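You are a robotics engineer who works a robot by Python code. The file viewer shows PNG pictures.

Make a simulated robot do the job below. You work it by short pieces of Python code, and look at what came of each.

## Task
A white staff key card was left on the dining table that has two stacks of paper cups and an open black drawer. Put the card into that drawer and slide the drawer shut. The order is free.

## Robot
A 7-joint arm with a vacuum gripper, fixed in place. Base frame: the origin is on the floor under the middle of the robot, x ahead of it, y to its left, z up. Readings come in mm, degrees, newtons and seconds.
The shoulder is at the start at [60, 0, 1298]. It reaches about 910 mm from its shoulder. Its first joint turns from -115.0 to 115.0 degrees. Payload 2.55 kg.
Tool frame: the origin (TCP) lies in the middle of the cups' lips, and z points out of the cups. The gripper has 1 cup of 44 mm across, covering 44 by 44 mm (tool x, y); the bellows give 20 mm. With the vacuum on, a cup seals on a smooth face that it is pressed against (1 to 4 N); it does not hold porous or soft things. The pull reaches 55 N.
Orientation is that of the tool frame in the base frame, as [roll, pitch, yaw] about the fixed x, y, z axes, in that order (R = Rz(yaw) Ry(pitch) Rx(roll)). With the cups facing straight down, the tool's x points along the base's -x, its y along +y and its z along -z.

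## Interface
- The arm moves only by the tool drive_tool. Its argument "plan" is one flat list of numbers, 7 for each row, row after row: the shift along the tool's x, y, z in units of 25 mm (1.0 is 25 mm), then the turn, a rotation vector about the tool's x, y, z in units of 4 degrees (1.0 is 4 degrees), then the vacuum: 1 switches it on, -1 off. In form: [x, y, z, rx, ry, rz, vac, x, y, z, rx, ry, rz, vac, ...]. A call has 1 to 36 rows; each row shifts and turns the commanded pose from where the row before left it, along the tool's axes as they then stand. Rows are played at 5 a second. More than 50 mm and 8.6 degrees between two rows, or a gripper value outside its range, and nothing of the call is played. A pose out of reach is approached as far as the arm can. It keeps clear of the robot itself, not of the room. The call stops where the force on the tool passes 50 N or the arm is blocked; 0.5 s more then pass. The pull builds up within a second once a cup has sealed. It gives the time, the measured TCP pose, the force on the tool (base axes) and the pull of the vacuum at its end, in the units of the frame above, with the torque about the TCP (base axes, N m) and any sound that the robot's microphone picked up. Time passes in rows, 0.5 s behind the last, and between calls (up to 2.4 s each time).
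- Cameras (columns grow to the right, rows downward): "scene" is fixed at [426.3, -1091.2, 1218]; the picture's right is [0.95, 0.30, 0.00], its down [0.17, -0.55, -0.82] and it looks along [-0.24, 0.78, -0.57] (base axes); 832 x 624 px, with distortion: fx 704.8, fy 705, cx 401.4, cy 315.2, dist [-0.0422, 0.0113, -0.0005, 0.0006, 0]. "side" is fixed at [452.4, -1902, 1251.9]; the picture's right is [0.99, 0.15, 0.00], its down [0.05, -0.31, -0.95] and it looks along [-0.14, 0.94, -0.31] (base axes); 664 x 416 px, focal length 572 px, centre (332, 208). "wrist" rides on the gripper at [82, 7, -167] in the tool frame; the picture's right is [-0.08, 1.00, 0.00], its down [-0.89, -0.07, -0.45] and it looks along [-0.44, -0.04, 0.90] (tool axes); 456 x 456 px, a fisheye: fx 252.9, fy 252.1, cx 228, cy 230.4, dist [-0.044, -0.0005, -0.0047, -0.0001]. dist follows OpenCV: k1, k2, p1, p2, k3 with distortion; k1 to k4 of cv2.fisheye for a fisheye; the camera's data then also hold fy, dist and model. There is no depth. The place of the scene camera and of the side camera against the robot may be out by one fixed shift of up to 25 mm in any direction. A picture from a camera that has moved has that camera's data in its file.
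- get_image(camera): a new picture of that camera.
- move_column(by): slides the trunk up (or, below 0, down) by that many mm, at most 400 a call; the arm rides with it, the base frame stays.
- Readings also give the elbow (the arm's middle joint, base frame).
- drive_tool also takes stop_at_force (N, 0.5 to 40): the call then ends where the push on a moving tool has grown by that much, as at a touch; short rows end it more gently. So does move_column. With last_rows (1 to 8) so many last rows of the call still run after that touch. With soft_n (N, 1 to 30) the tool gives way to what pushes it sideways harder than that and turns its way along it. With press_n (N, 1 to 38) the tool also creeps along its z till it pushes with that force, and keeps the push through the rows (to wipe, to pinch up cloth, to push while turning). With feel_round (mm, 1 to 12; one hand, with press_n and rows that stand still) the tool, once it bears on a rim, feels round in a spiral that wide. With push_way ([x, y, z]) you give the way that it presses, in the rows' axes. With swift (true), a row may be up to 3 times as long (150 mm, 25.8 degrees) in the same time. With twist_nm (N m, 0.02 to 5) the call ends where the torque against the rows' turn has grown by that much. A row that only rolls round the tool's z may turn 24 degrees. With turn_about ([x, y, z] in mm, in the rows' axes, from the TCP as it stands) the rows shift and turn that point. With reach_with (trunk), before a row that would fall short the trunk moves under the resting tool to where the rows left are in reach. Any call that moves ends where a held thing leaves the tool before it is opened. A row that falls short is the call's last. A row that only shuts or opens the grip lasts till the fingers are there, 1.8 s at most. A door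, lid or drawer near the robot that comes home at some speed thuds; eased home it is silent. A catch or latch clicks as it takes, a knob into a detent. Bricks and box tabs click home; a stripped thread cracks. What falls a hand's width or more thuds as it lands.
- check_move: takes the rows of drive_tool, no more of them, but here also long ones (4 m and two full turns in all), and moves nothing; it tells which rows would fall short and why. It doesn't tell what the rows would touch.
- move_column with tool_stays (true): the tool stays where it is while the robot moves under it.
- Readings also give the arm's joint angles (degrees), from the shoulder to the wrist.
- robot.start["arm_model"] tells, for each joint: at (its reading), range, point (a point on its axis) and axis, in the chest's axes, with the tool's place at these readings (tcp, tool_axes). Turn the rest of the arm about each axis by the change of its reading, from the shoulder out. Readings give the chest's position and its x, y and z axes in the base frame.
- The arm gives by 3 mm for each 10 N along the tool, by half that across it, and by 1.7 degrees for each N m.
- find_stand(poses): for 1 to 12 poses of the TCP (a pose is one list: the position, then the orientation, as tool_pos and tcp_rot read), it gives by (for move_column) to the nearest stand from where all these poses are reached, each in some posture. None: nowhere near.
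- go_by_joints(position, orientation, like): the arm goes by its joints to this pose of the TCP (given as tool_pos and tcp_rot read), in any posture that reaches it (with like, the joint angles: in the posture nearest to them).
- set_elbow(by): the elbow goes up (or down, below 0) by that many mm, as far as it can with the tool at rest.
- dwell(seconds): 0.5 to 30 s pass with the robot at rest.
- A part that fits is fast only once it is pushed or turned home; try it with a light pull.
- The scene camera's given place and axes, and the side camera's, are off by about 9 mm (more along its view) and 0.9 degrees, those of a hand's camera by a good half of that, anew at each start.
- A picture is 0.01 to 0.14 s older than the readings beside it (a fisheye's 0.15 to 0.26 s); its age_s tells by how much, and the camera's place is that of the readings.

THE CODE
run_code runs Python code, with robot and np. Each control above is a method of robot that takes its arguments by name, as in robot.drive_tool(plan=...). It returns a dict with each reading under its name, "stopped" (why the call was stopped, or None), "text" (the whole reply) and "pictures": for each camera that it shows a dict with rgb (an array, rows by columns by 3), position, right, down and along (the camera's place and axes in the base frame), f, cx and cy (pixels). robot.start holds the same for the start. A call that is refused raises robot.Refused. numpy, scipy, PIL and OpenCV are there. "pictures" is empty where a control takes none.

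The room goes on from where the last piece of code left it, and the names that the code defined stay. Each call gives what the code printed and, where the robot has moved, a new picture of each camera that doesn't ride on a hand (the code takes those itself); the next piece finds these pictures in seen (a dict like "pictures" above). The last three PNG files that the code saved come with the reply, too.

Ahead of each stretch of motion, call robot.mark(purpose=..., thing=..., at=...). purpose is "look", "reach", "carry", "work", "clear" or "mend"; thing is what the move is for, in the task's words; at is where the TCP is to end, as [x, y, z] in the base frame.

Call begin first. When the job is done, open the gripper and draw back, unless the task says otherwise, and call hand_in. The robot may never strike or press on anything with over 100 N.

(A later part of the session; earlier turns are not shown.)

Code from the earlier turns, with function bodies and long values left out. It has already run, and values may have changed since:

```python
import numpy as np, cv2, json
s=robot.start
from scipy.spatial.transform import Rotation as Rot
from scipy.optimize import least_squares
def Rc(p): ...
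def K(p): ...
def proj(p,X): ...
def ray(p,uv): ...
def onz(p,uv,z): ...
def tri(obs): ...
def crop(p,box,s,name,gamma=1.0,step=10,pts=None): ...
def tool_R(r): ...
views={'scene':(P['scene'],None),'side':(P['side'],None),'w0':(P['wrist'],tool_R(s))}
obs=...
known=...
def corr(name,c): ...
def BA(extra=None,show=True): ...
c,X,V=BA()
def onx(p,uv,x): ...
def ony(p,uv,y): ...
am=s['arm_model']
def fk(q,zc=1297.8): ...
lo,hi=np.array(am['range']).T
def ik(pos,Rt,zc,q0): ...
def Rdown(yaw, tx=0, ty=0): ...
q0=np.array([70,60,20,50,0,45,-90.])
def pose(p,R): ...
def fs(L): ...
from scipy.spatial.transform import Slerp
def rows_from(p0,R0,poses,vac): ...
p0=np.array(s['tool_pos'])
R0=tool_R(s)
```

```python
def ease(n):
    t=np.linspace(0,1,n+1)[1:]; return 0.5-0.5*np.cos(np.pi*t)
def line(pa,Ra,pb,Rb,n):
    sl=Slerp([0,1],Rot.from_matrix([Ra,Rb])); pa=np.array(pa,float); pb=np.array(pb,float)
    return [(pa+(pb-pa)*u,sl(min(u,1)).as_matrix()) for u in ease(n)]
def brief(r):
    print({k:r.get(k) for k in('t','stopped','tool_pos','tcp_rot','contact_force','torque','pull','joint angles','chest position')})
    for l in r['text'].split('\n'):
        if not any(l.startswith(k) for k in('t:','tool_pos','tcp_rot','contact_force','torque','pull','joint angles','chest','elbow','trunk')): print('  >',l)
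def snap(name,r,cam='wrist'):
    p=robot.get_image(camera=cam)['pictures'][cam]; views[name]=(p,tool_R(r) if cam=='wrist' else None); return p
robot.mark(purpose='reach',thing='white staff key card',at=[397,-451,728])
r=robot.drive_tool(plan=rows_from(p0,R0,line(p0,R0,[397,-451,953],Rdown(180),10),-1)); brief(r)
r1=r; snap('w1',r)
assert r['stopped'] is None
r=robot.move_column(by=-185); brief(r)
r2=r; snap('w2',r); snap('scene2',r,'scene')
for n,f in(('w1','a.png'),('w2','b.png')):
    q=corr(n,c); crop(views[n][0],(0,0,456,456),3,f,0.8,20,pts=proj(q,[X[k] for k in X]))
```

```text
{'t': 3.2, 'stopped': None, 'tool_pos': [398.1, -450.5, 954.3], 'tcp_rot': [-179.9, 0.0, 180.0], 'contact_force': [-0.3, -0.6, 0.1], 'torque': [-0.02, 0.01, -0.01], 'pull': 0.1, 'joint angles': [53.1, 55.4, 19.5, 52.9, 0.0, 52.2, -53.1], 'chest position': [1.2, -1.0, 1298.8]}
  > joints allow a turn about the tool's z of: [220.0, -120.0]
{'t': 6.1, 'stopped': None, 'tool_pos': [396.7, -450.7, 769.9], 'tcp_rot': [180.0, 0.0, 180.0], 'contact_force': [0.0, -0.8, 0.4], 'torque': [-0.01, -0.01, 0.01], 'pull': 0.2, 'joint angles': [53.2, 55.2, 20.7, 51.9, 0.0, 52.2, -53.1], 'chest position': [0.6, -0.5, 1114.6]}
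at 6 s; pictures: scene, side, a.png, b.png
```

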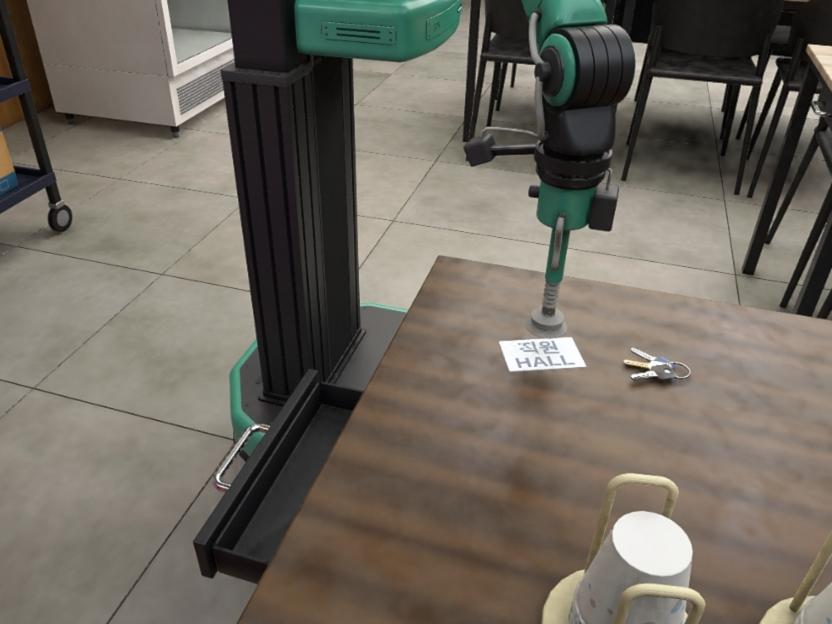

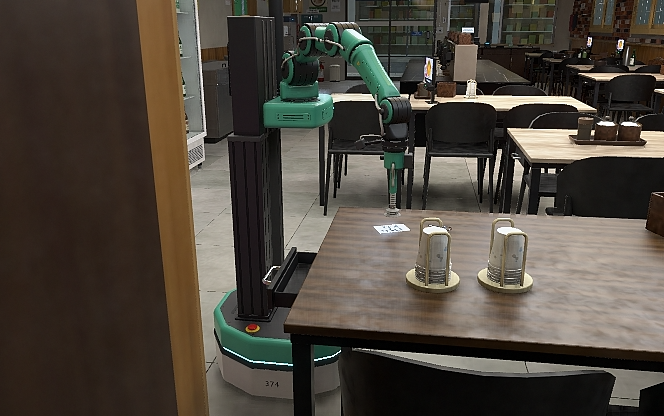

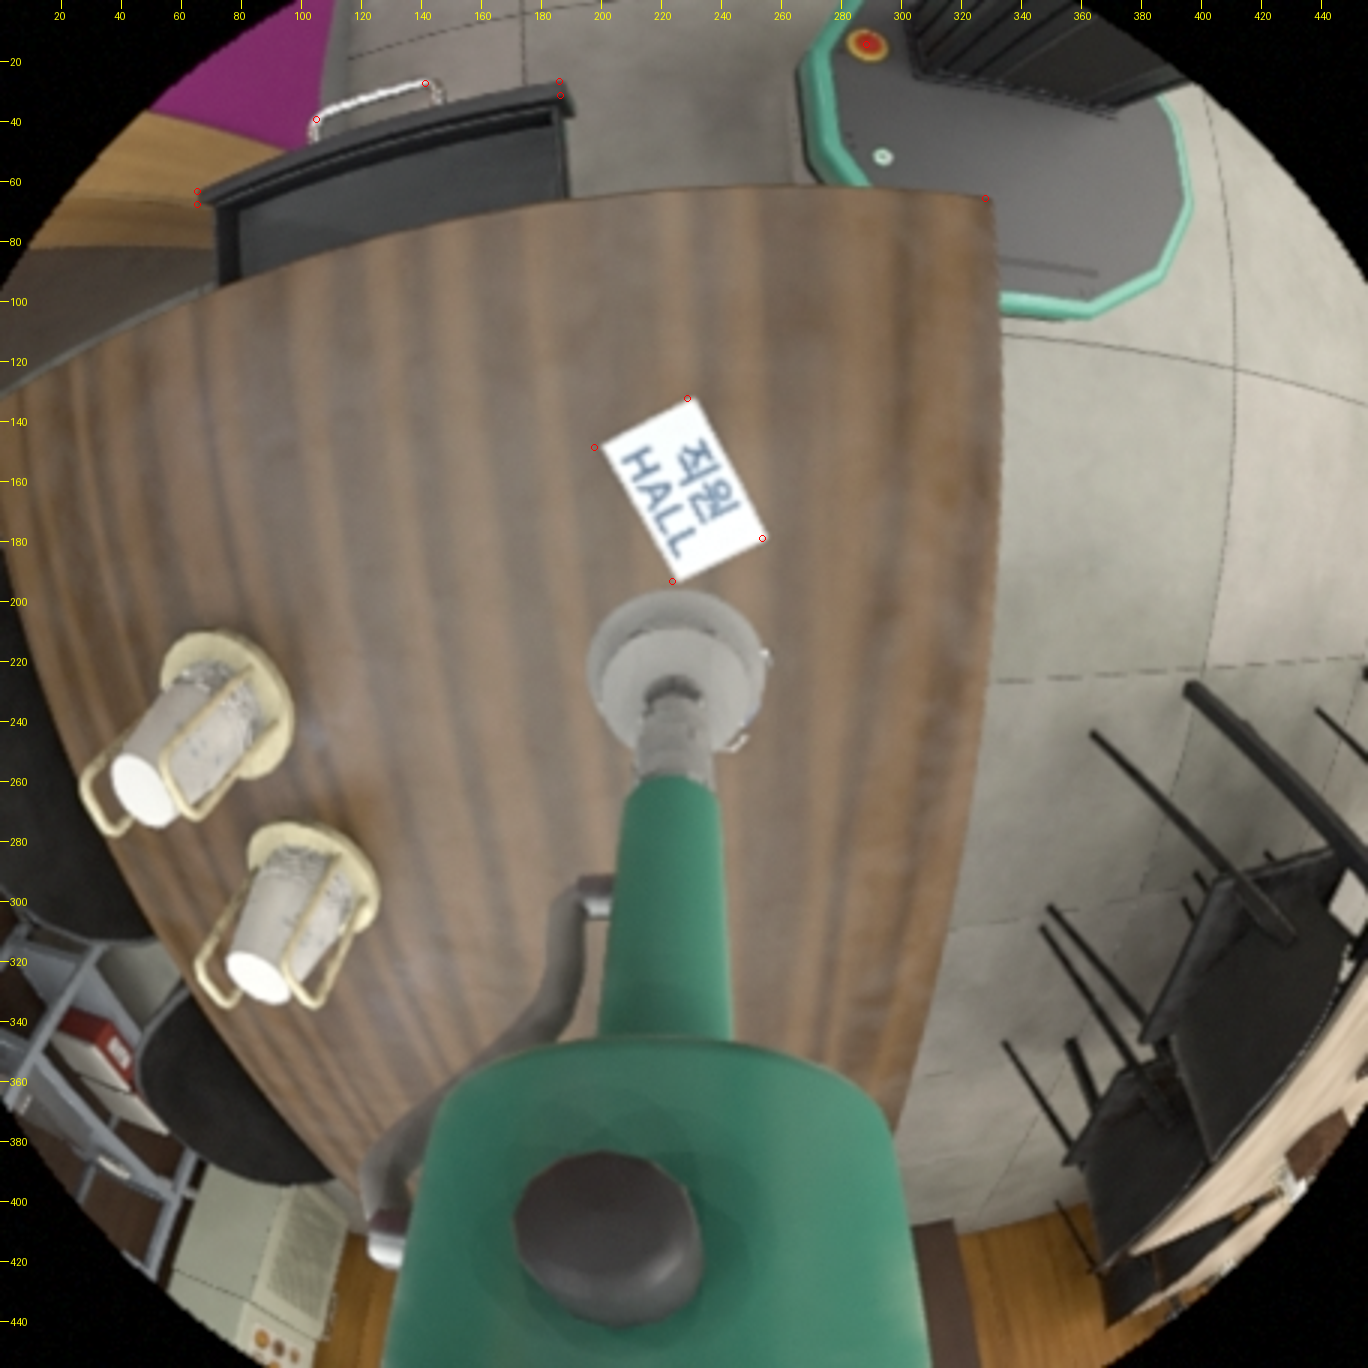

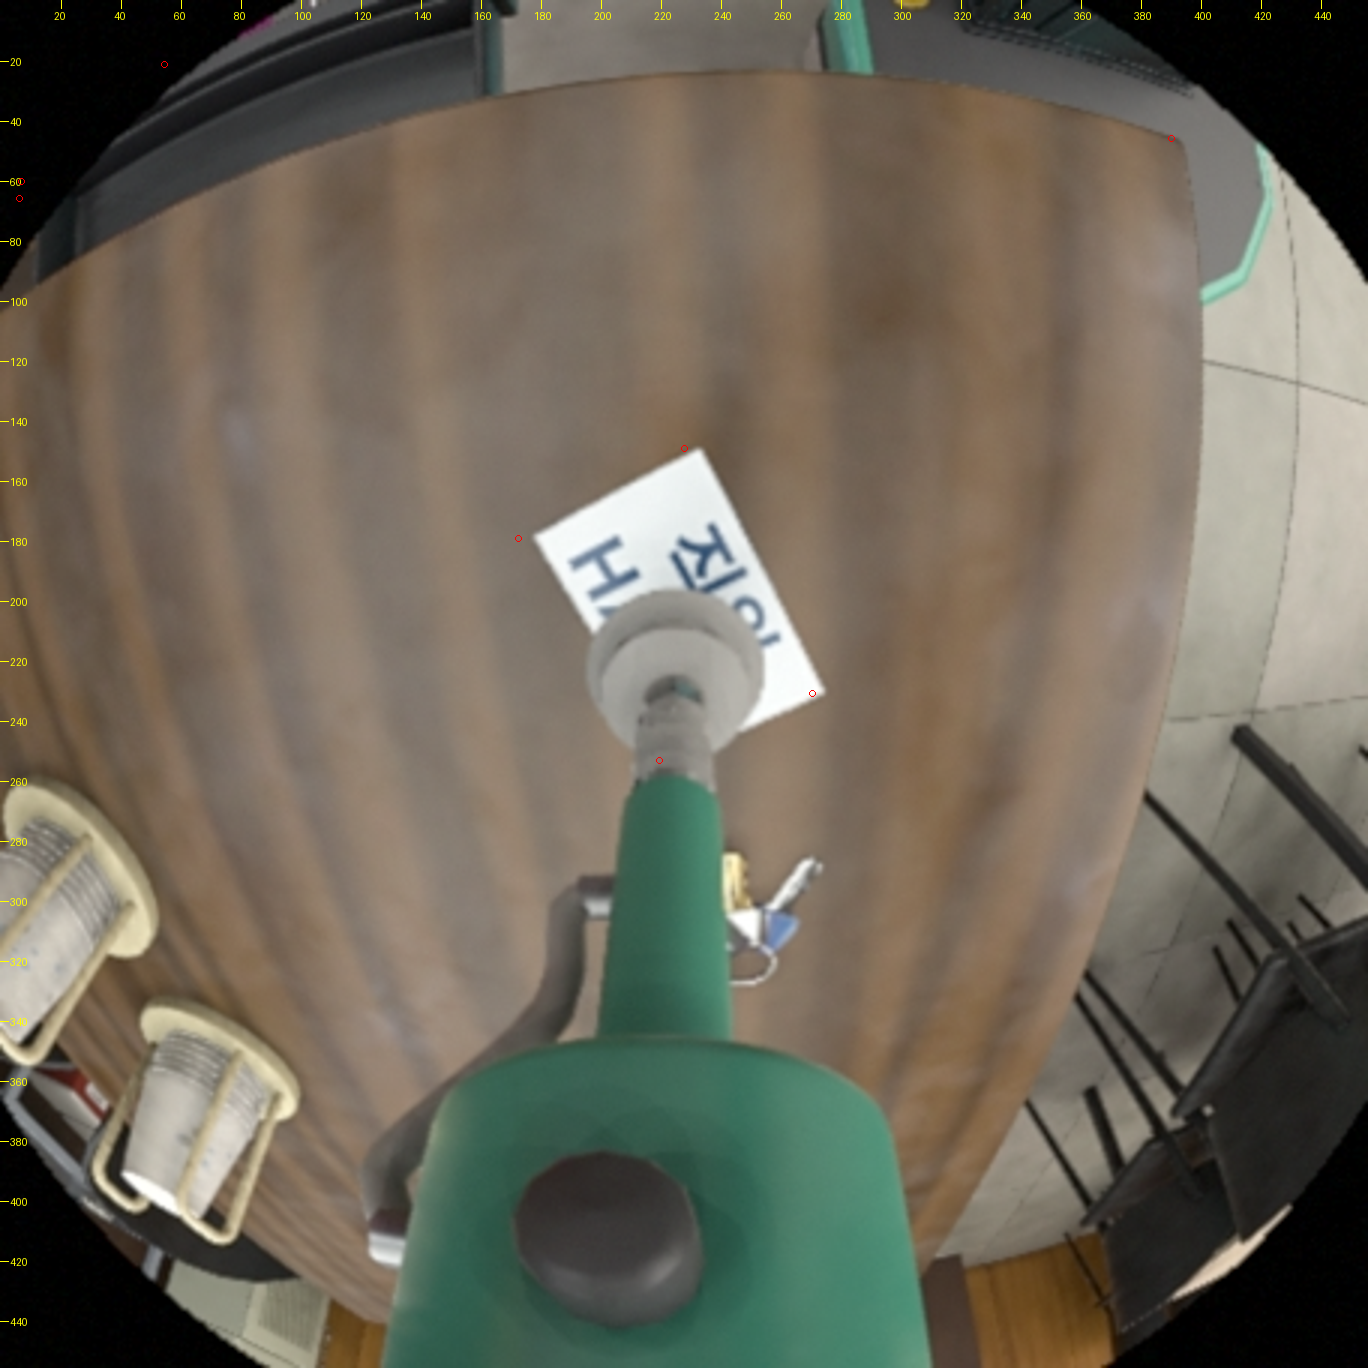

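```python
def px(x,y,s=3): return (x/s-.5,y/s-.5)
obs['cTL'].update(w1=px(696,396),w2=px(701,447.5))
obs['cTR'].update(w1=px(769,538),w2=px(826,691))
obs['cBR'].update(w1=px(679,582))
obs['cBL'].update(w1=px(601,445),w2=px(533,536))
obs['tc'].update(w1=px(993,199),w2=px(1183,140))
obs['estop'].update(w1=px(867,44))
obs['fFo'].update(w1=px(563,82))
obs['fNo'].update(w1=px(200,190))
crop(views['scene2'][0],(490,270,610,390),8,'a.png',1,10,pts=proj(V['scene'],[r2['tool_pos']]))
def ex(X):
    return [(np.linalg.norm(X[a]-X[b])-L)/1.0 for a,b,L in[('cTL','cTR',85.8),('cTR','cBR',54.2),('cBR','cBL',85.8),('cBL','cTL',54.2)]]
c,X,V=BA(ex)
print([round(np.linalg.norm(X[a]-X[b]),1) for a,b in[('cTL','cTR'),('cTR','cBR'),('cBR','cBL'),('cBL','cTL')]])
print('card',np.mean([X[n] for n in('cTL','cTR','cBR','cBL')],0))
th=np.linspace(0,2*np.pi,24)
ring=np.array(r2['tool_pos'])+22*np.c_[np.cos(th),np.sin(th),0*th]
crop(views['w2'][0],(160,130,300,280),7,'b.png',1,10,pts=np.r_[proj(V['w2'],ring),proj(V['w2'],[X[n] for n in('cTL','cTR','cBR','cBL')])])
crop(views['scene2'][0],(490,270,610,390),8,'a.png',1,10,pts=proj(V['scene'],ring))
```

```text
c [-0.2 -1.  -1.4  0.1 -0.4  0.5  2.4  4.4 -0.8  0.2  0.2  0.2 -1.4  1.2
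 -3.3 -0.   0.  -0.5  7.  10.6 -7.6] cost 13.2518716604625
cTL [ 346.7 -438.4  729.4] [0.9 0.8 1.4] {'scene': 0.2, 'side': 0.5, 'w0': 1.1, 'w1': 0.4, 'w2': 0.3}
cTR [ 425.4 -404.   729.3] [1.  0.9 1.4] {'scene': 0.1, 'side': 0.7, 'w0': 0.3, 'w1': 0.3, 'w2': 0.5}
cBR [ 447.1 -454.   729.4] [1.1 1.  1.5] {'scene': 0.2, 'side': 0.2, 'w0': 0.3, 'w1': 0.5}
cBL [ 368.5 -488.5  729.1] [0.9 0.8 1.5] {'scene': 0.0, 'side': 0.7, 'w0': 0.6, 'w1': 0.4, 'w2': 0.2}
tc [ 231.  -270.6  729.2] [1.1 1.3 1.4] {'scene': 0.4, 'side': 0.7, 'w0': 0.4, 'w1': 0.5, 'w2': 0.3}
fFo [ 136.7 -499.4  681.8] [1.2 1.4 1.7] {'scene': 0.3, 'side': 0.4, 'w0': 0.3, 'w1': 0.5}
fFi [ 147.2 -498.6  682. ] [1.2 1.6 1.7] {'scene': 0.4, 'side': 0.4, 'w0': 0.4}
fNo [ 136.8 -756.8  681.6] [1.6 1.7 1.9] {'scene': 0.2, 'side': 0.3, 'w0': 0.9, 'w1': 0.3}
fNi [ 148.  -756.5  681.5] [1.6 1.8 1.9] {'scene': 0.1, 'side': 0.3, 'w0': 0.4}
hF [ 106.4 -588.8  659.2] [1.4 1.7 2. ] {'scene': 0.3, 'side': 0.6, 'w0': 0.3}
hN [ 107.4 -669.3  657.7] [1.5 1.8 2.1] {'scene': 0.3, 'side': 1.6, 'w0': 0.1}
estop [ -82.1 -198.9  256.5] [3.1 3.6 5.4] {'side': 0.3, 'w0': 0.3, 'w1': 0.3}
[np.float64(85.9), np.float64(54.5), np.float64(85.8), np.float64(54.7)]
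card [ 396.9 -446.2  729.3]
at 6 s; pictures: b.png, a.png
```

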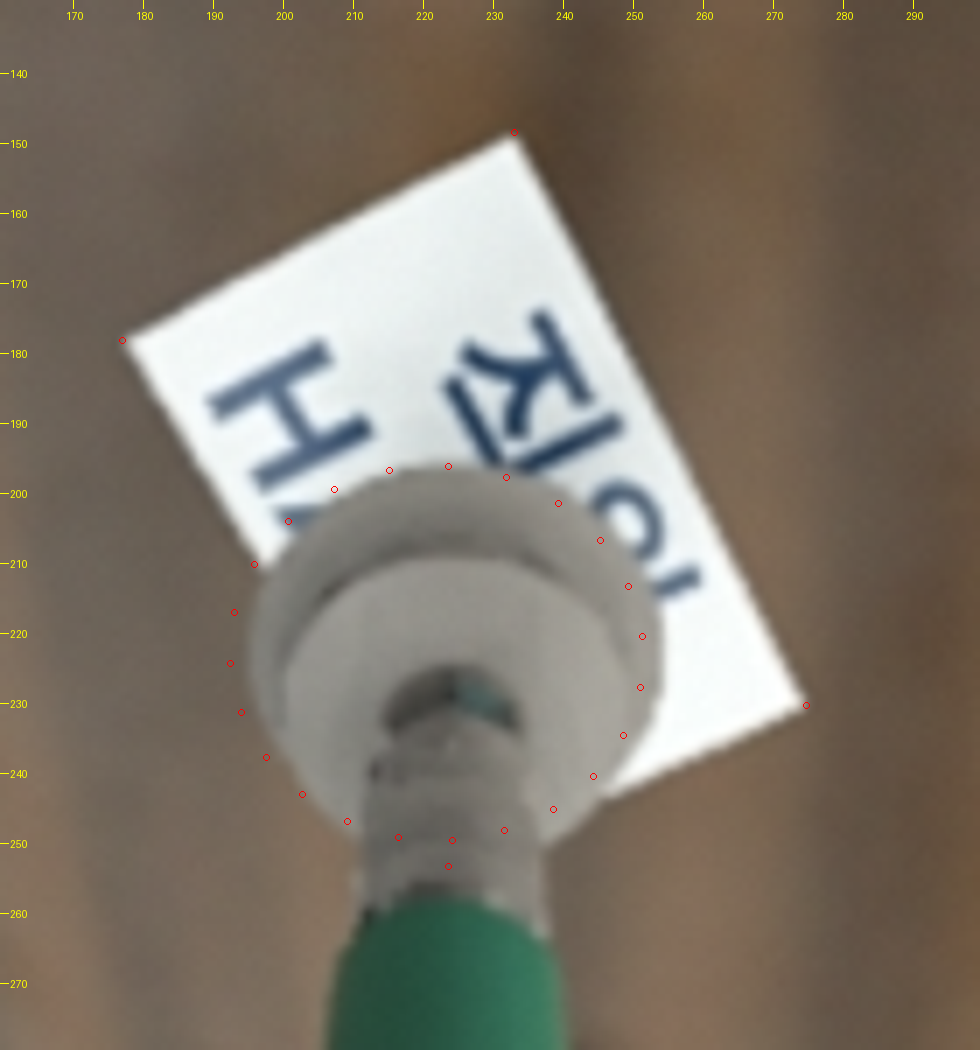

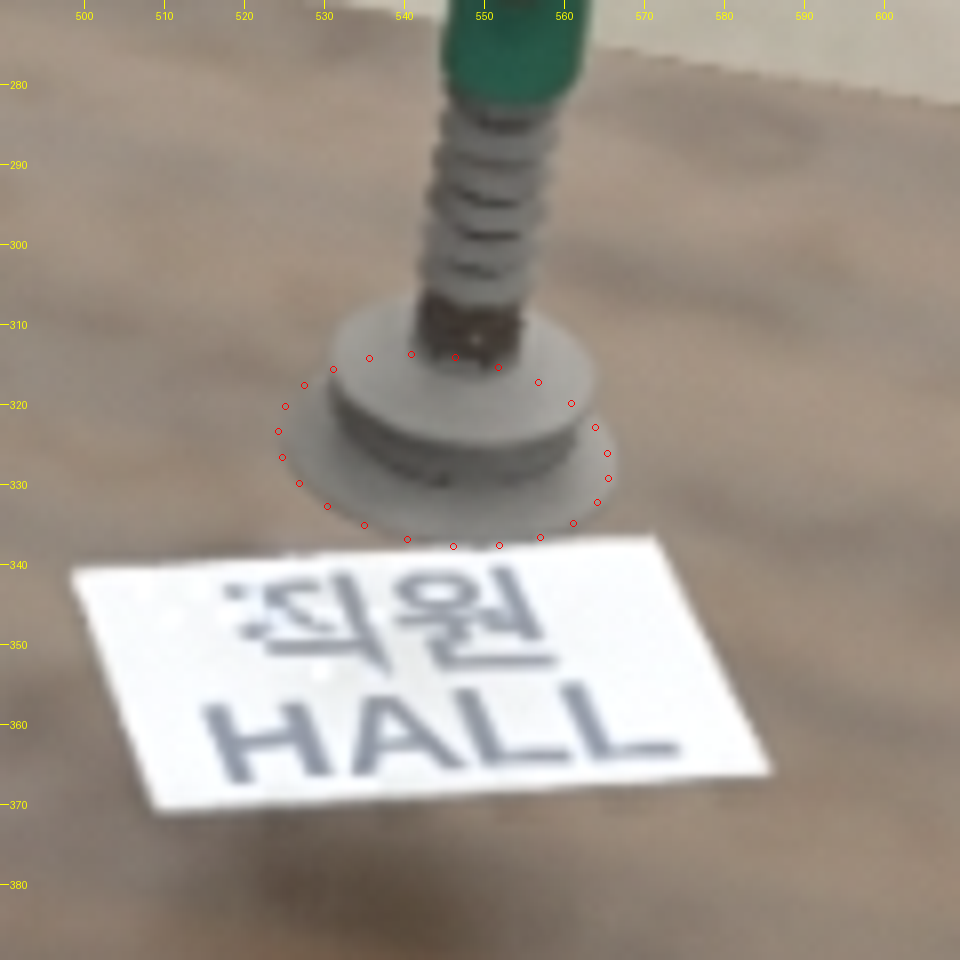

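```python
known+= [('w2',np.array(r2['tool_pos']),(224.5,223.5))]*6+[('w1',np.array(r1['tool_pos']),(224.5,223.5))]*3+[('scene2',np.array(r2['tool_pos']),(545.7,325.4))]*2
c,X,V=BA(ex)
card=np.mean([X[n] for n in('cTL','cTR','cBR','cBL')],0); print('card',card, proj(V['w2'],r2['tool_pos']),proj(V['scene'],r2['tool_pos']))
u=(X['cTR']-X['cTL']+X['cBR']-X['cBL']); ang=np.degrees(np.arctan2(u[1],u[0])); print(ang)
print('table edge',[onz(V['scene'],uv,card[2]-.8) for uv in[(391.5,340),(361.5,392),(300,505),(236.5,623)]],[onz(V['side'],(283,323.5),728)],[onz(V['w0'],uv,card[2]-.8) for uv in[(200,194.5),(140,200),(60,210.5)]],[onz(V['w2'],px(*uv),card[2]-.8) for uv in[(750,71),(500,95),(250,173)]])
print('floor far corner',tri([(V['scene'],(321.5,403.5)),(V['side'],(297.5,262.5)),(V['w1'],px(552,125))]))
print('top inner far corner',tri([(V['scene'],(320,383.5)),(V['side'],(297,252)),(V['w1'],px(553,109))]))
```

```text
c [-0.1 -1.3 -1.6  0.1 -0.4  0.4  2.2  5.1 -0.6  0.2  0.2  0.2 -1.3 -0.4
 -4.1 -0.   0.  -0.5  6.4 10.5 -7.1] cost 19.444124793107026
cTL [ 346.4 -439.9  730.3] [0.6 0.6 0.9] {'scene': 0.1, 'side': 0.5, 'w0': 1.1, 'w1': 0.4, 'w2': 0.3}
cTR [ 425.1 -405.6  730.1] [0.6 0.7 0.9] {'scene': 0.0, 'side': 0.7, 'w0': 0.3, 'w1': 0.3, 'w2': 0.4}
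cBR [ 446.7 -455.6  730.2] [0.8 0.9 0.9] {'scene': 0.4, 'side': 0.2, 'w0': 0.3, 'w1': 0.6}
cBL [ 368.2 -490.1  730. ] [0.6 0.6 0.9] {'scene': 0.1, 'side': 0.7, 'w0': 0.6, 'w1': 0.4, 'w2': 0.3}
tc [ 230.9 -272.1  730. ] [1.  1.3 1. ] {'scene': 0.4, 'side': 0.7, 'w0': 0.5, 'w1': 0.5, 'w2': 0.4}
fFo [ 136.5 -500.8  683. ] [1.  1.3 1.4] {'scene': 0.3, 'side': 0.4, 'w0': 0.3, 'w1': 0.6}
fFi [ 147.  -500.   683.2] [1.  1.5 1.4] {'scene': 0.3, 'side': 0.4, 'w0': 0.4}
fNo [ 136.6 -757.8  682.9] [1.5 1.4 1.5] {'scene': 0.2, 'side': 0.3, 'w0': 0.8, 'w1': 0.4}
fNi [ 147.7 -757.5  682.7] [1.5 1.5 1.5] {'scene': 0.1, 'side': 0.3, 'w0': 0.3}
hF [ 106.2 -590.   660.5] [1.2 1.5 1.7] {'scene': 0.3, 'side': 0.6, 'w0': 0.2}
hN [ 107.2 -670.4  659. ] [1.4 1.6 1.8] {'scene': 0.3, 'side': 1.6, 'w0': 0.0}
estop [ -82.1 -200.5  258.1] [3.1 3.5 5.3] {'side': 0.3, 'w0': 0.3, 'w1': 0.3}
card [ 396.6 -447.8  730.2] [[224.  223.7]] [[545.4 325.4]]
23.67119003415945
table edge [array([ 231.2, -475.6,  729.4]), array([ 229.8, -569.9,  729.4]), array([ 230.6, -724.6,  729.4]), array([ 231.7, -840.4,  729.4])] [array([ 230.1, -985.5,  728. ])] [array([ 229.9, -364.7,  729.4]), array([ 229.6, -471.4,  729.4]), array([ 230. , -660.6,  729.4])] [array([ 231.9, -418.1,  729.4]), array([ 231.6, -488. ,  729.4]), array([ 232.9, -571.4,  729.4])]
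floor far corner (array([ 155.2, -514.7,  644.5]), [1.1, 0.4, 0.3])
top inner far corner (array([ 153.1, -509.7,  671.9]), [0.9, 0.2, 0.3])
at 6 s; pictures: none, as the robot has not moved
```

```python
robot.mark(purpose='reach',thing='white staff key card',at=[396.6,-447.8,728])
pa=np.array(r2['tool_pos']); Ra=tool_R(r2); Rg=Rdown(180)
zs=[760,750,742,737,733,730,727,724,721,718,715]
W=[([396.6,-447.8-(1.2 if z==760 else 0),z],Rg) for z in zs]
r=robot.drive_tool(plan=rows_from(pa,Ra,W,[-1,-1,-1]+[1]*8),stop_at_force=4); brief(r)
r3=r; snap('w3',r)
crop(views['w3'][0],(130,120,330,320),5,'a.png',1,20)
```

```text
{'t': 8.7, 'stopped': "stopped in row 8: the force on the tool changed by as much as was asked; the commanded pose now lies on the row's line, as far along as the tool got", 'tool_pos': [396.5, -446.5, 730.2], 'tcp_rot': [180.0, -0.1, 180.0], 'contact_force': [0.9, -0.1, 1.9], 'torque': [0.0, 0.0, 0.02], 'pull': 15.2, 'joint angles': [53.0, 60.2, 21.0, 49.4, 0.0, 49.5, -52.9], 'chest position': [0.5, -1.4, 1114.7]}
  > joints allow a turn about the tool's z of: [220.0, -120.0]
  > stopped in row 8: the force on the tool changed by as much as was asked; the commanded pose now lies on the row's line, as far along as the tool got
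at 9 s; pictures: scene, side, a.png
```

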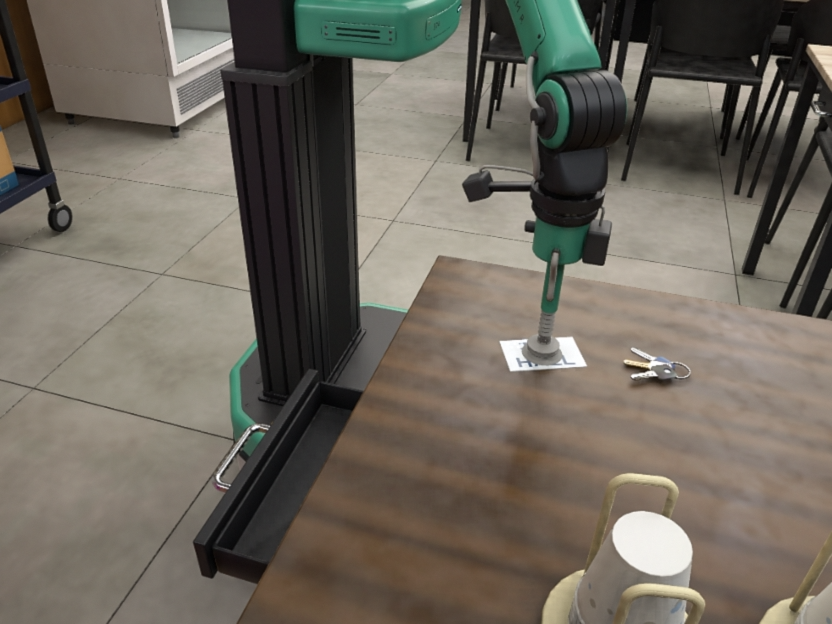

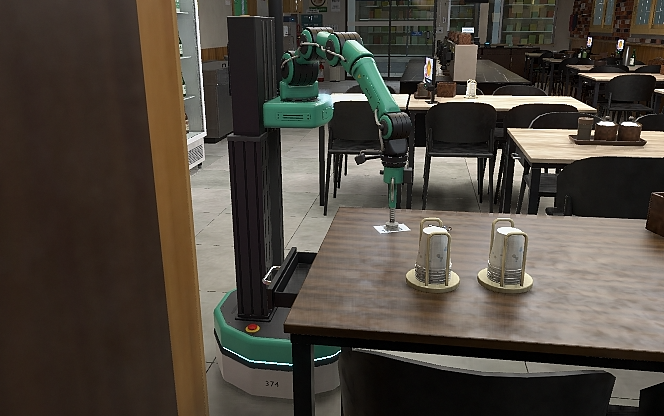

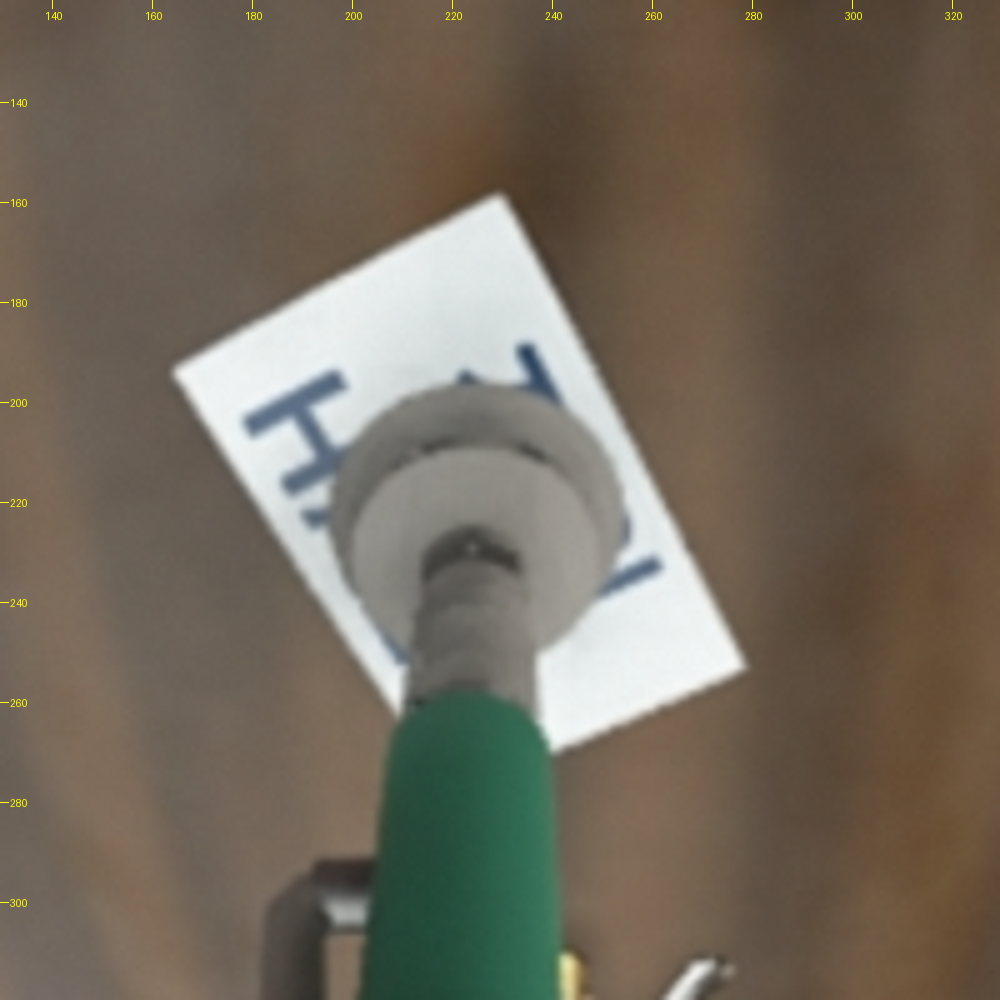

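```python
pa=np.array(r3['tool_pos']); Ra=tool_R(r3)
yawP=180+90-ang; tgt=np.array([192,-570,750.])
W=[(pa+[0,0,4],Ra),(pa+[0,0,14],Ra)]
L=line(pa,Ra,tgt,Rdown(yawP),14)
zs=[754,760,763,764,764,764,763,762,760,758,755,752,750,749]
W+=[(np.array([p[0],p[1],z]),R) for (p,R),z in zip(L,zs)]
plan=rows_from(pa,Ra,W,1)
ck=robot.check_move(plan=plan)['text']; print(ck)
if 'every row is in reach' in ck:
    robot.mark(purpose='carry',thing='white staff key card',at=[192,-570,642])
    r=robot.drive_tool(plan=plan); brief(r)
    r4=r; snap('w4',r)
    crop(views['w4'][0],(0,0,456,456),3,'a.png',0.7,20,pts=proj(corr('w4',c),[X[k] for k in X]))
```

```text
every row is in reach
{'t': 13.0, 'stopped': None, 'tool_pos': [192.9, -570.9, 748.2], 'tcp_rot': [-179.8, 0.2, -113.9], 'contact_force': [0.2, -0.3, 0.4], 'torque': [-0.01, 0.0, -0.02], 'pull': 14.7, 'joint angles': [76.9, 67.4, 14.7, 42.3, 0.2, 55.5, -143.0], 'chest position': [-0.2, -0.1, 1125.7]}
  > joints allow a turn about the tool's z of: [310.0, -30.0]
at 13 s; pictures: scene, side, a.png
```

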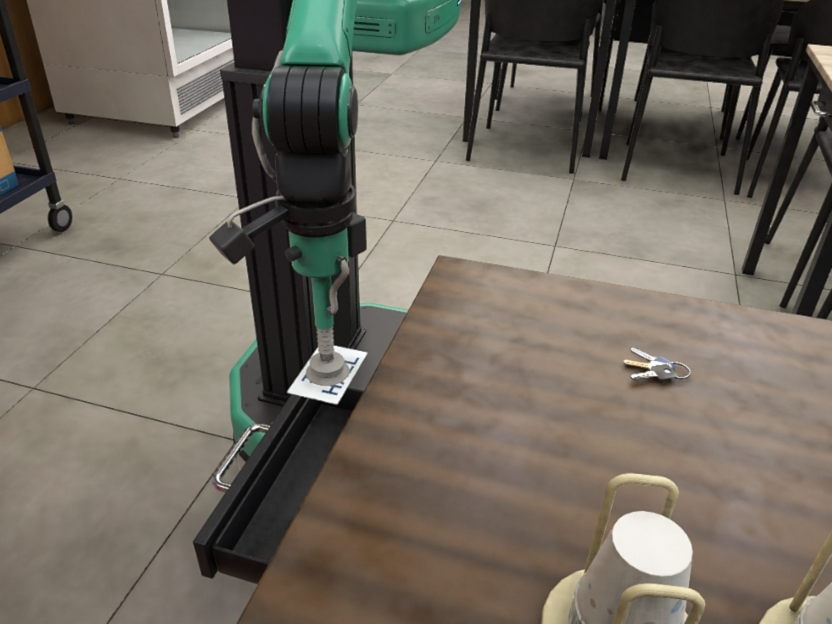

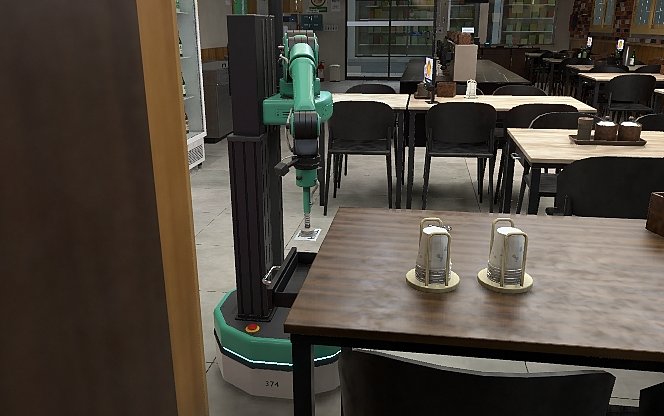

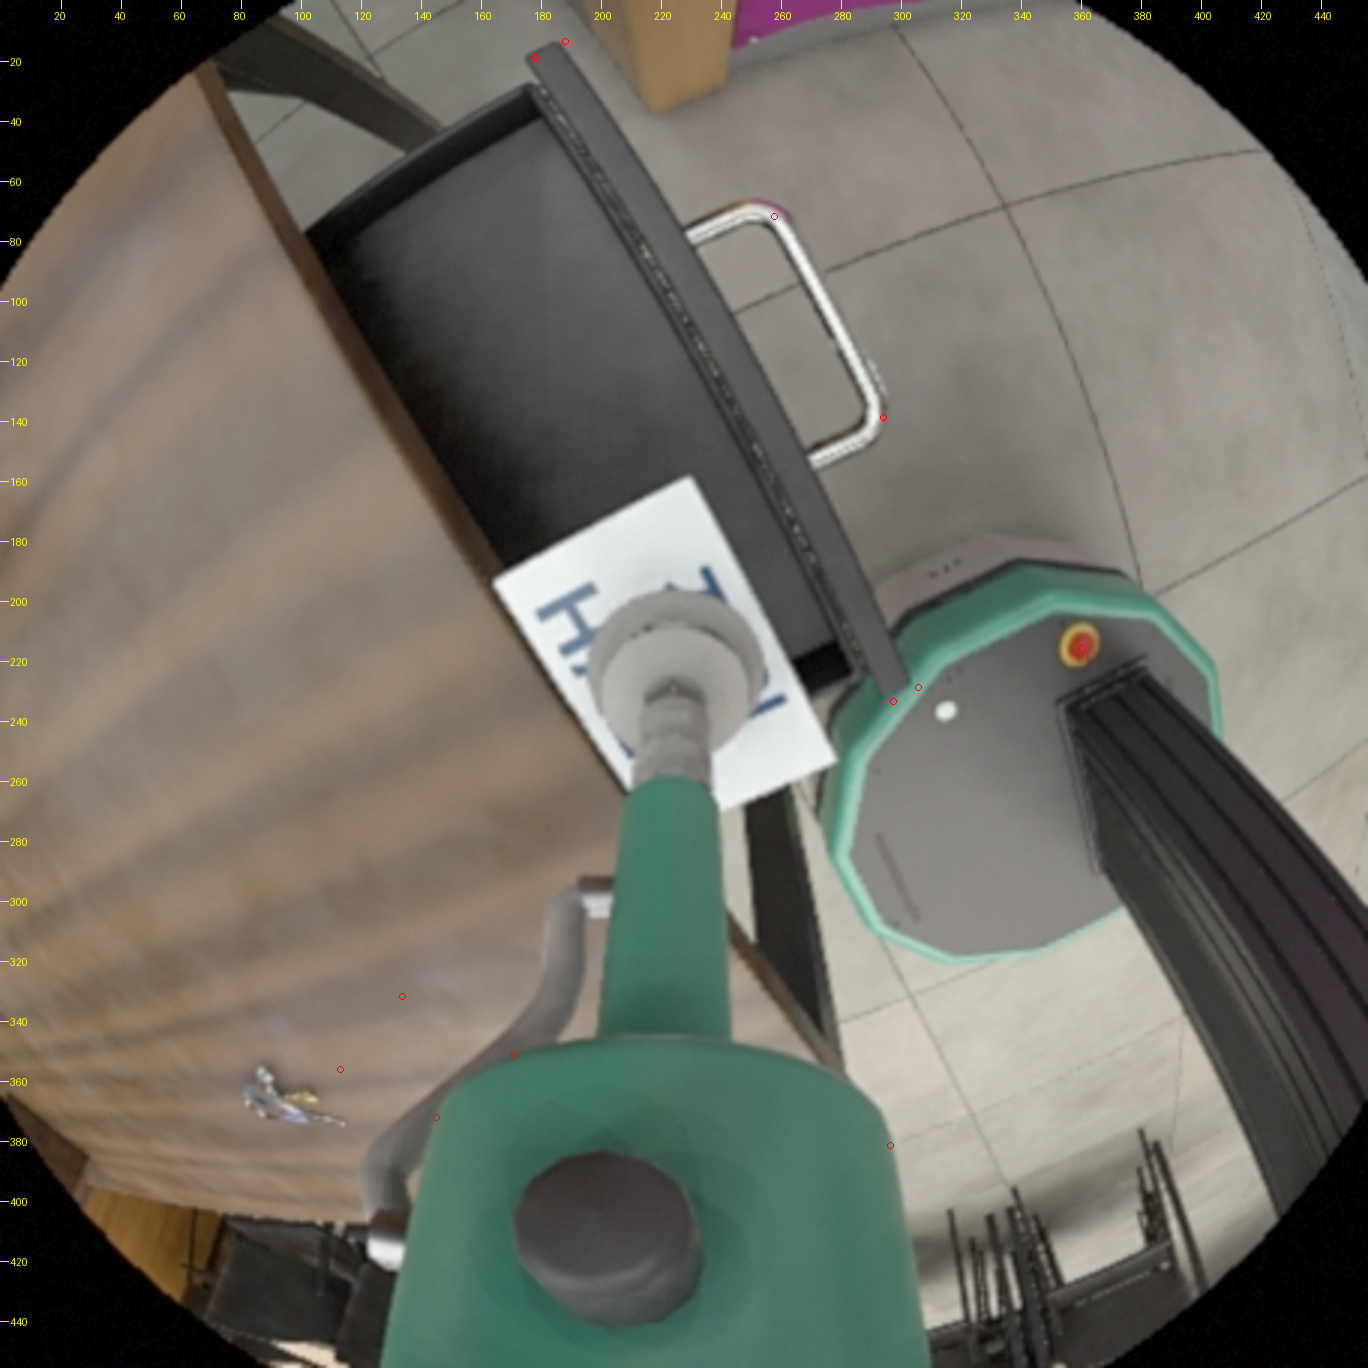

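```python
obs['fFo'].update(w4=px(911,684)); obs['fFi'].update(w4=px(886,699)); obs['fNo'].update(w4=px(556,41)); obs['fNi'].update(w4=px(526,57))
obs['estop'].update(w4=px(1079,645))
obs['inTop']={'scene':(320,383.5),'side':(297,252),'w1':px(553,109),'w4':px(853,668)}
obs['inFloor']={'scene':(321.5,403.5),'side':(297.5,262.5),'w1':px(552,125),'w4':px(838,641)}
def ex2(X): return ex(X)+[(X['tc'][2]-729.7)/0.5]
c,X,V=BA(ex2)
w=V['w4']; zt=r4['tool_pos'][2]
print('card corners',[onz(w,px(*uv),zt) for uv in[(691,475),(492,580),(838,761)]])
print('table top edge',[onz(w,px(*uv),729.7) for uv in[(195,75),(300,285),(400,455),(480,580),(615,790),(730,945),(820,1060)]])
print('table lower edge',[onz(w,px(*uv),708) for uv in[(305,235),(400,400),(490,545)]])
print('inner wall',[onz(w,px(*uv),672) for uv in[(540,115),(650,290),(750,470),(838,641)]])
crop(views['w4'][0],(200,160,330,280),8,'a.png',0.55,10,pts=proj(w,[X[k] for k in X]))
```

```text
c [-0.6 -1.8 -2.3  0.2 -0.5  0.6  3.4  6.1 -0.1  0.2 -0.   0.4 -1.1 -0.2
 -3.5  0.1 -0.2 -0.6  8.8  9.9 -7.9] cost 28.832661829598813
cTL [ 347.1 -440.   730.1] [0.5 0.6 0.8] {'scene': 0.1, 'side': 0.5, 'w0': 0.9, 'w1': 0.2, 'w2': 0.3}
cTR [ 425.7 -405.5  730.1] [0.7 0.6 0.8] {'scene': 0.1, 'side': 0.9, 'w0': 0.3, 'w1': 0.4, 'w2': 0.8}
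cBR [ 447.6 -455.5  730.2] [0.8 0.8 0.8] {'scene': 0.4, 'side': 0.1, 'w0': 0.6, 'w1': 0.6}
cBL [ 369.1 -490.1  729.8] [0.5 0.6 0.8] {'scene': 0.1, 'side': 0.9, 'w0': 0.5, 'w1': 0.5, 'w2': 0.4}
tc [ 231.4 -272.8  729.8] [1.  1.  0.5] {'scene': 0.3, 'side': 0.8, 'w0': 0.3, 'w1': 0.4, 'w2': 0.2}
fFo [ 138.1 -502.1  682.2] [0.8 1.  1.2] {'scene': 0.6, 'side': 0.4, 'w0': 0.6, 'w1': 0.3, 'w4': 0.6}
fFi [ 148.7 -501.3  682.4] [0.7 1.  1.2] {'scene': 0.7, 'side': 0.4, 'w0': 0.2, 'w4': 0.4}
fNo [ 139.2 -759.3  682.2] [0.8 0.9 1.3] {'scene': 0.3, 'side': 0.4, 'w0': 0.8, 'w1': 0.3, 'w4': 0.4}
fNi [ 150.3 -759.   682.1] [0.8 0.9 1.3] {'scene': 0.1, 'side': 0.3, 'w0': 0.6, 'w4': 0.2}
hF [ 107.9 -591.1  659.4] [1.1 1.4 1.6] {'scene': 0.3, 'side': 0.7, 'w0': 0.3}
hN [ 109.2 -671.6  657.9] [1.1 1.3 1.7] {'scene': 0.3, 'side': 1.5, 'w0': 0.0}
estop [ -79.8 -202.7  256.2] [2.7 3.3 4.8] {'side': 0.4, 'w0': 0.5, 'w1': 0.3, 'w4': 0.4}
inTop [ 155.3 -511.5  671.2] [0.9 1.4 1.7] {'scene': 0.6, 'side': 0.3, 'w1': 0.8, 'w4': 1.1}
inFloor [ 156.4 -513.   642.8] [0.9 1.8 2.3] {'scene': 0.4, 'side': 0.4, 'w1': 1.6, 'w4': 0.9}
card corners [array([ 168.8, -614.7,  748.2]), array([ 222.7, -615.5,  748.2]), array([ 169.3, -529.4,  748.2])]
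table top edge [array([ 232.7, -812.9,  729.7]), array([ 233.6, -713.9,  729.7]), array([ 233.4, -655.1,  729.7]), array([ 233. , -614.2,  729.7]), array([ 234.4, -539.3,  729.7]), array([ 233.3, -462.7,  729.7]), array([ 232.2, -376.1,  729.7])]
table lower edge [array([ 233.4, -735.6,  708. ]), array([ 233.5, -670.7,  708. ]), array([ 233.2, -618.7,  708. ])]
inner wall [array([ 157.4, -739.1,  672. ]), array([ 157.1, -663.6,  672. ]), array([ 157. , -595.2,  672. ]), array([ 156.2, -525.7,  672. ])]
at 13 s; pictures: a.png
```

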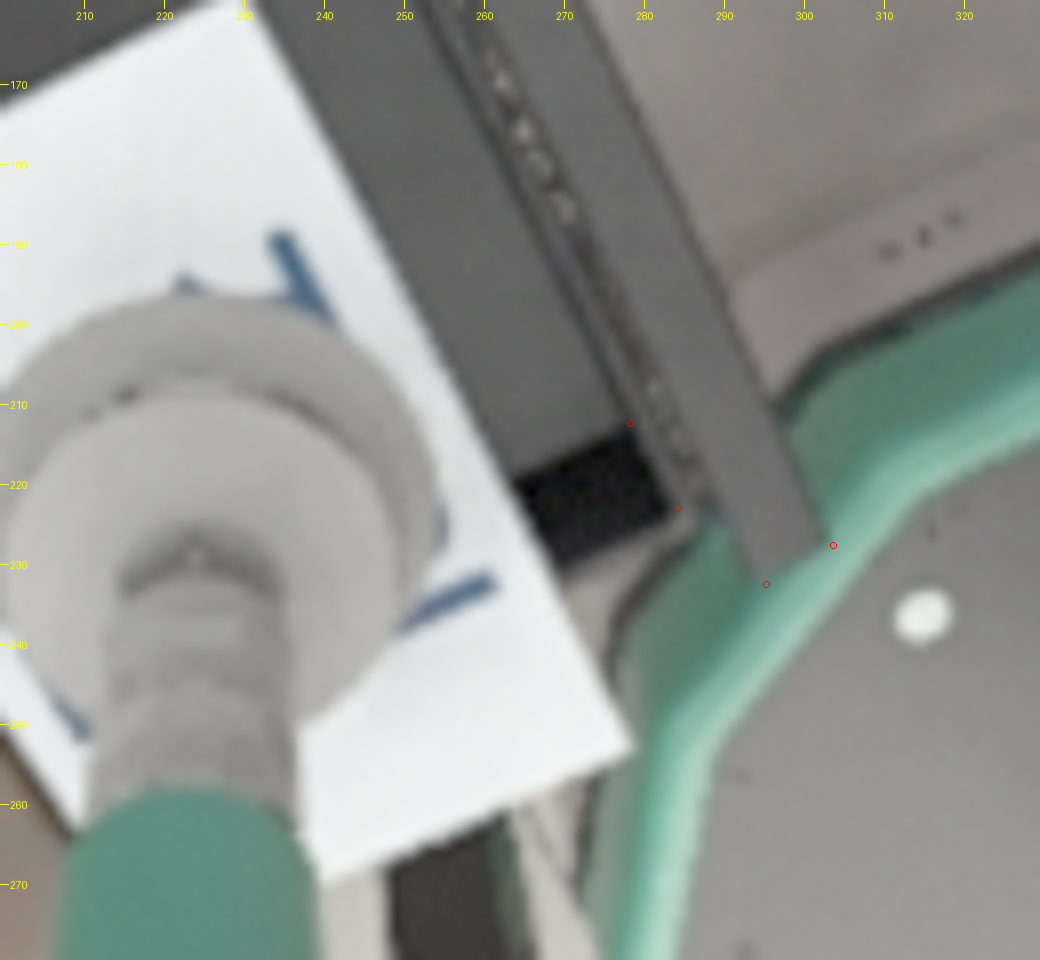

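```python
pa=np.array(r4['tool_pos']); Ra=tool_R(r4)
# hose clearance
for uv in[(181,300),(180,320),(165,342),(135,368)]:
    d=Ra.T@ray(w,uv); o=Ra.T@(w['position']-pa); print('hose',o+d*(0-o[0])/d[0])
pb=np.array([191.8,-570.5,656.])
W=line(pa,Ra,pb,Ra,9)
plan=rows_from(pa,Ra,W,1)
ck=robot.check_move(plan=plan+rows_from(pb,Ra,[(pb-[0,0,24],Ra)],1))['text']; print(ck)
hose=max(abs((lambda d,o:o+d*(0-o[0])/d[0])(Ra.T@ray(w,uv),Ra.T@(w['position']-pa))[1]) for uv in[(181,300),(180,320)])
if 'every row is in reach' in ck and hose<36:
    robot.mark(purpose='carry',thing='white staff key card',at=[192,-570,642])
    r=robot.drive_tool(plan=plan); brief(r); r5=r; snap('w5',r)
    if r['stopped'] is None and abs(r['contact_force'][2])<2:
        W=[(pb-[0,0,d],Ra) for d in(4,8,11,13.5,16,18.5,21,23.5)]
        r=robot.drive_tool(plan=rows_from(pb,Ra,W,1),stop_at_force=3); brief(r); r6=r; snap('w6',r)
        crop(views['w6'][0],(0,0,456,456),3,'a.png',0.7,20,pts=proj(corr('w6',c),[X[k] for k in X]))
```

```text
hose [  0.  -23.1 -81.7]
hose [  0.  -21.6 -95.2]
hose [   0.   -26.2 -108.2]
hose [   0.   -36.  -122.7]
every row is in reach
{'t': 15.2, 'stopped': None, 'tool_pos': [192.3, -570.6, 656.3], 'tcp_rot': [-179.9, 0.1, -113.4], 'contact_force': [0.6, -0.2, 0.2], 'torque': [0.0, 0.02, -0.04], 'pull': 14.8, 'joint angles': [77.1, 85.7, 9.7, 30.6, 0.2, 53.9, -143.7], 'chest position': [-0.2, -0.1, 1125.7]}
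  > joints allow a turn about the tool's z of: [310.0, -30.0]
{'t': 17.0, 'stopped': "stopped in row 7: the force on the tool changed by as much as was asked; the commanded pose now lies on the row's line, as far along as the tool got", 'tool_pos': [192.5, -570.1, 640.1], 'tcp_rot': [180.0, 0.1, -113.4], 'contact_force': [-0.1, -0.6, 1.1], 'torque': [-0.01, 0.04, 0.01], 'pull': 14.8, 'joint angles': [77.0, 89.7, 8.0, 28.1, 0.2, 54.2, -143.6], 'chest position': [-0.2, 0.1, 1125.7]}
  > joints allow a turn about the tool's z of: [310.0, -30.0]
  > stopped in row 7: the force on the tool changed by as much as was asked; the commanded pose now lies on the row's line, as far along as the tool got
at 17 s; pictures: scene, side, a.png
```

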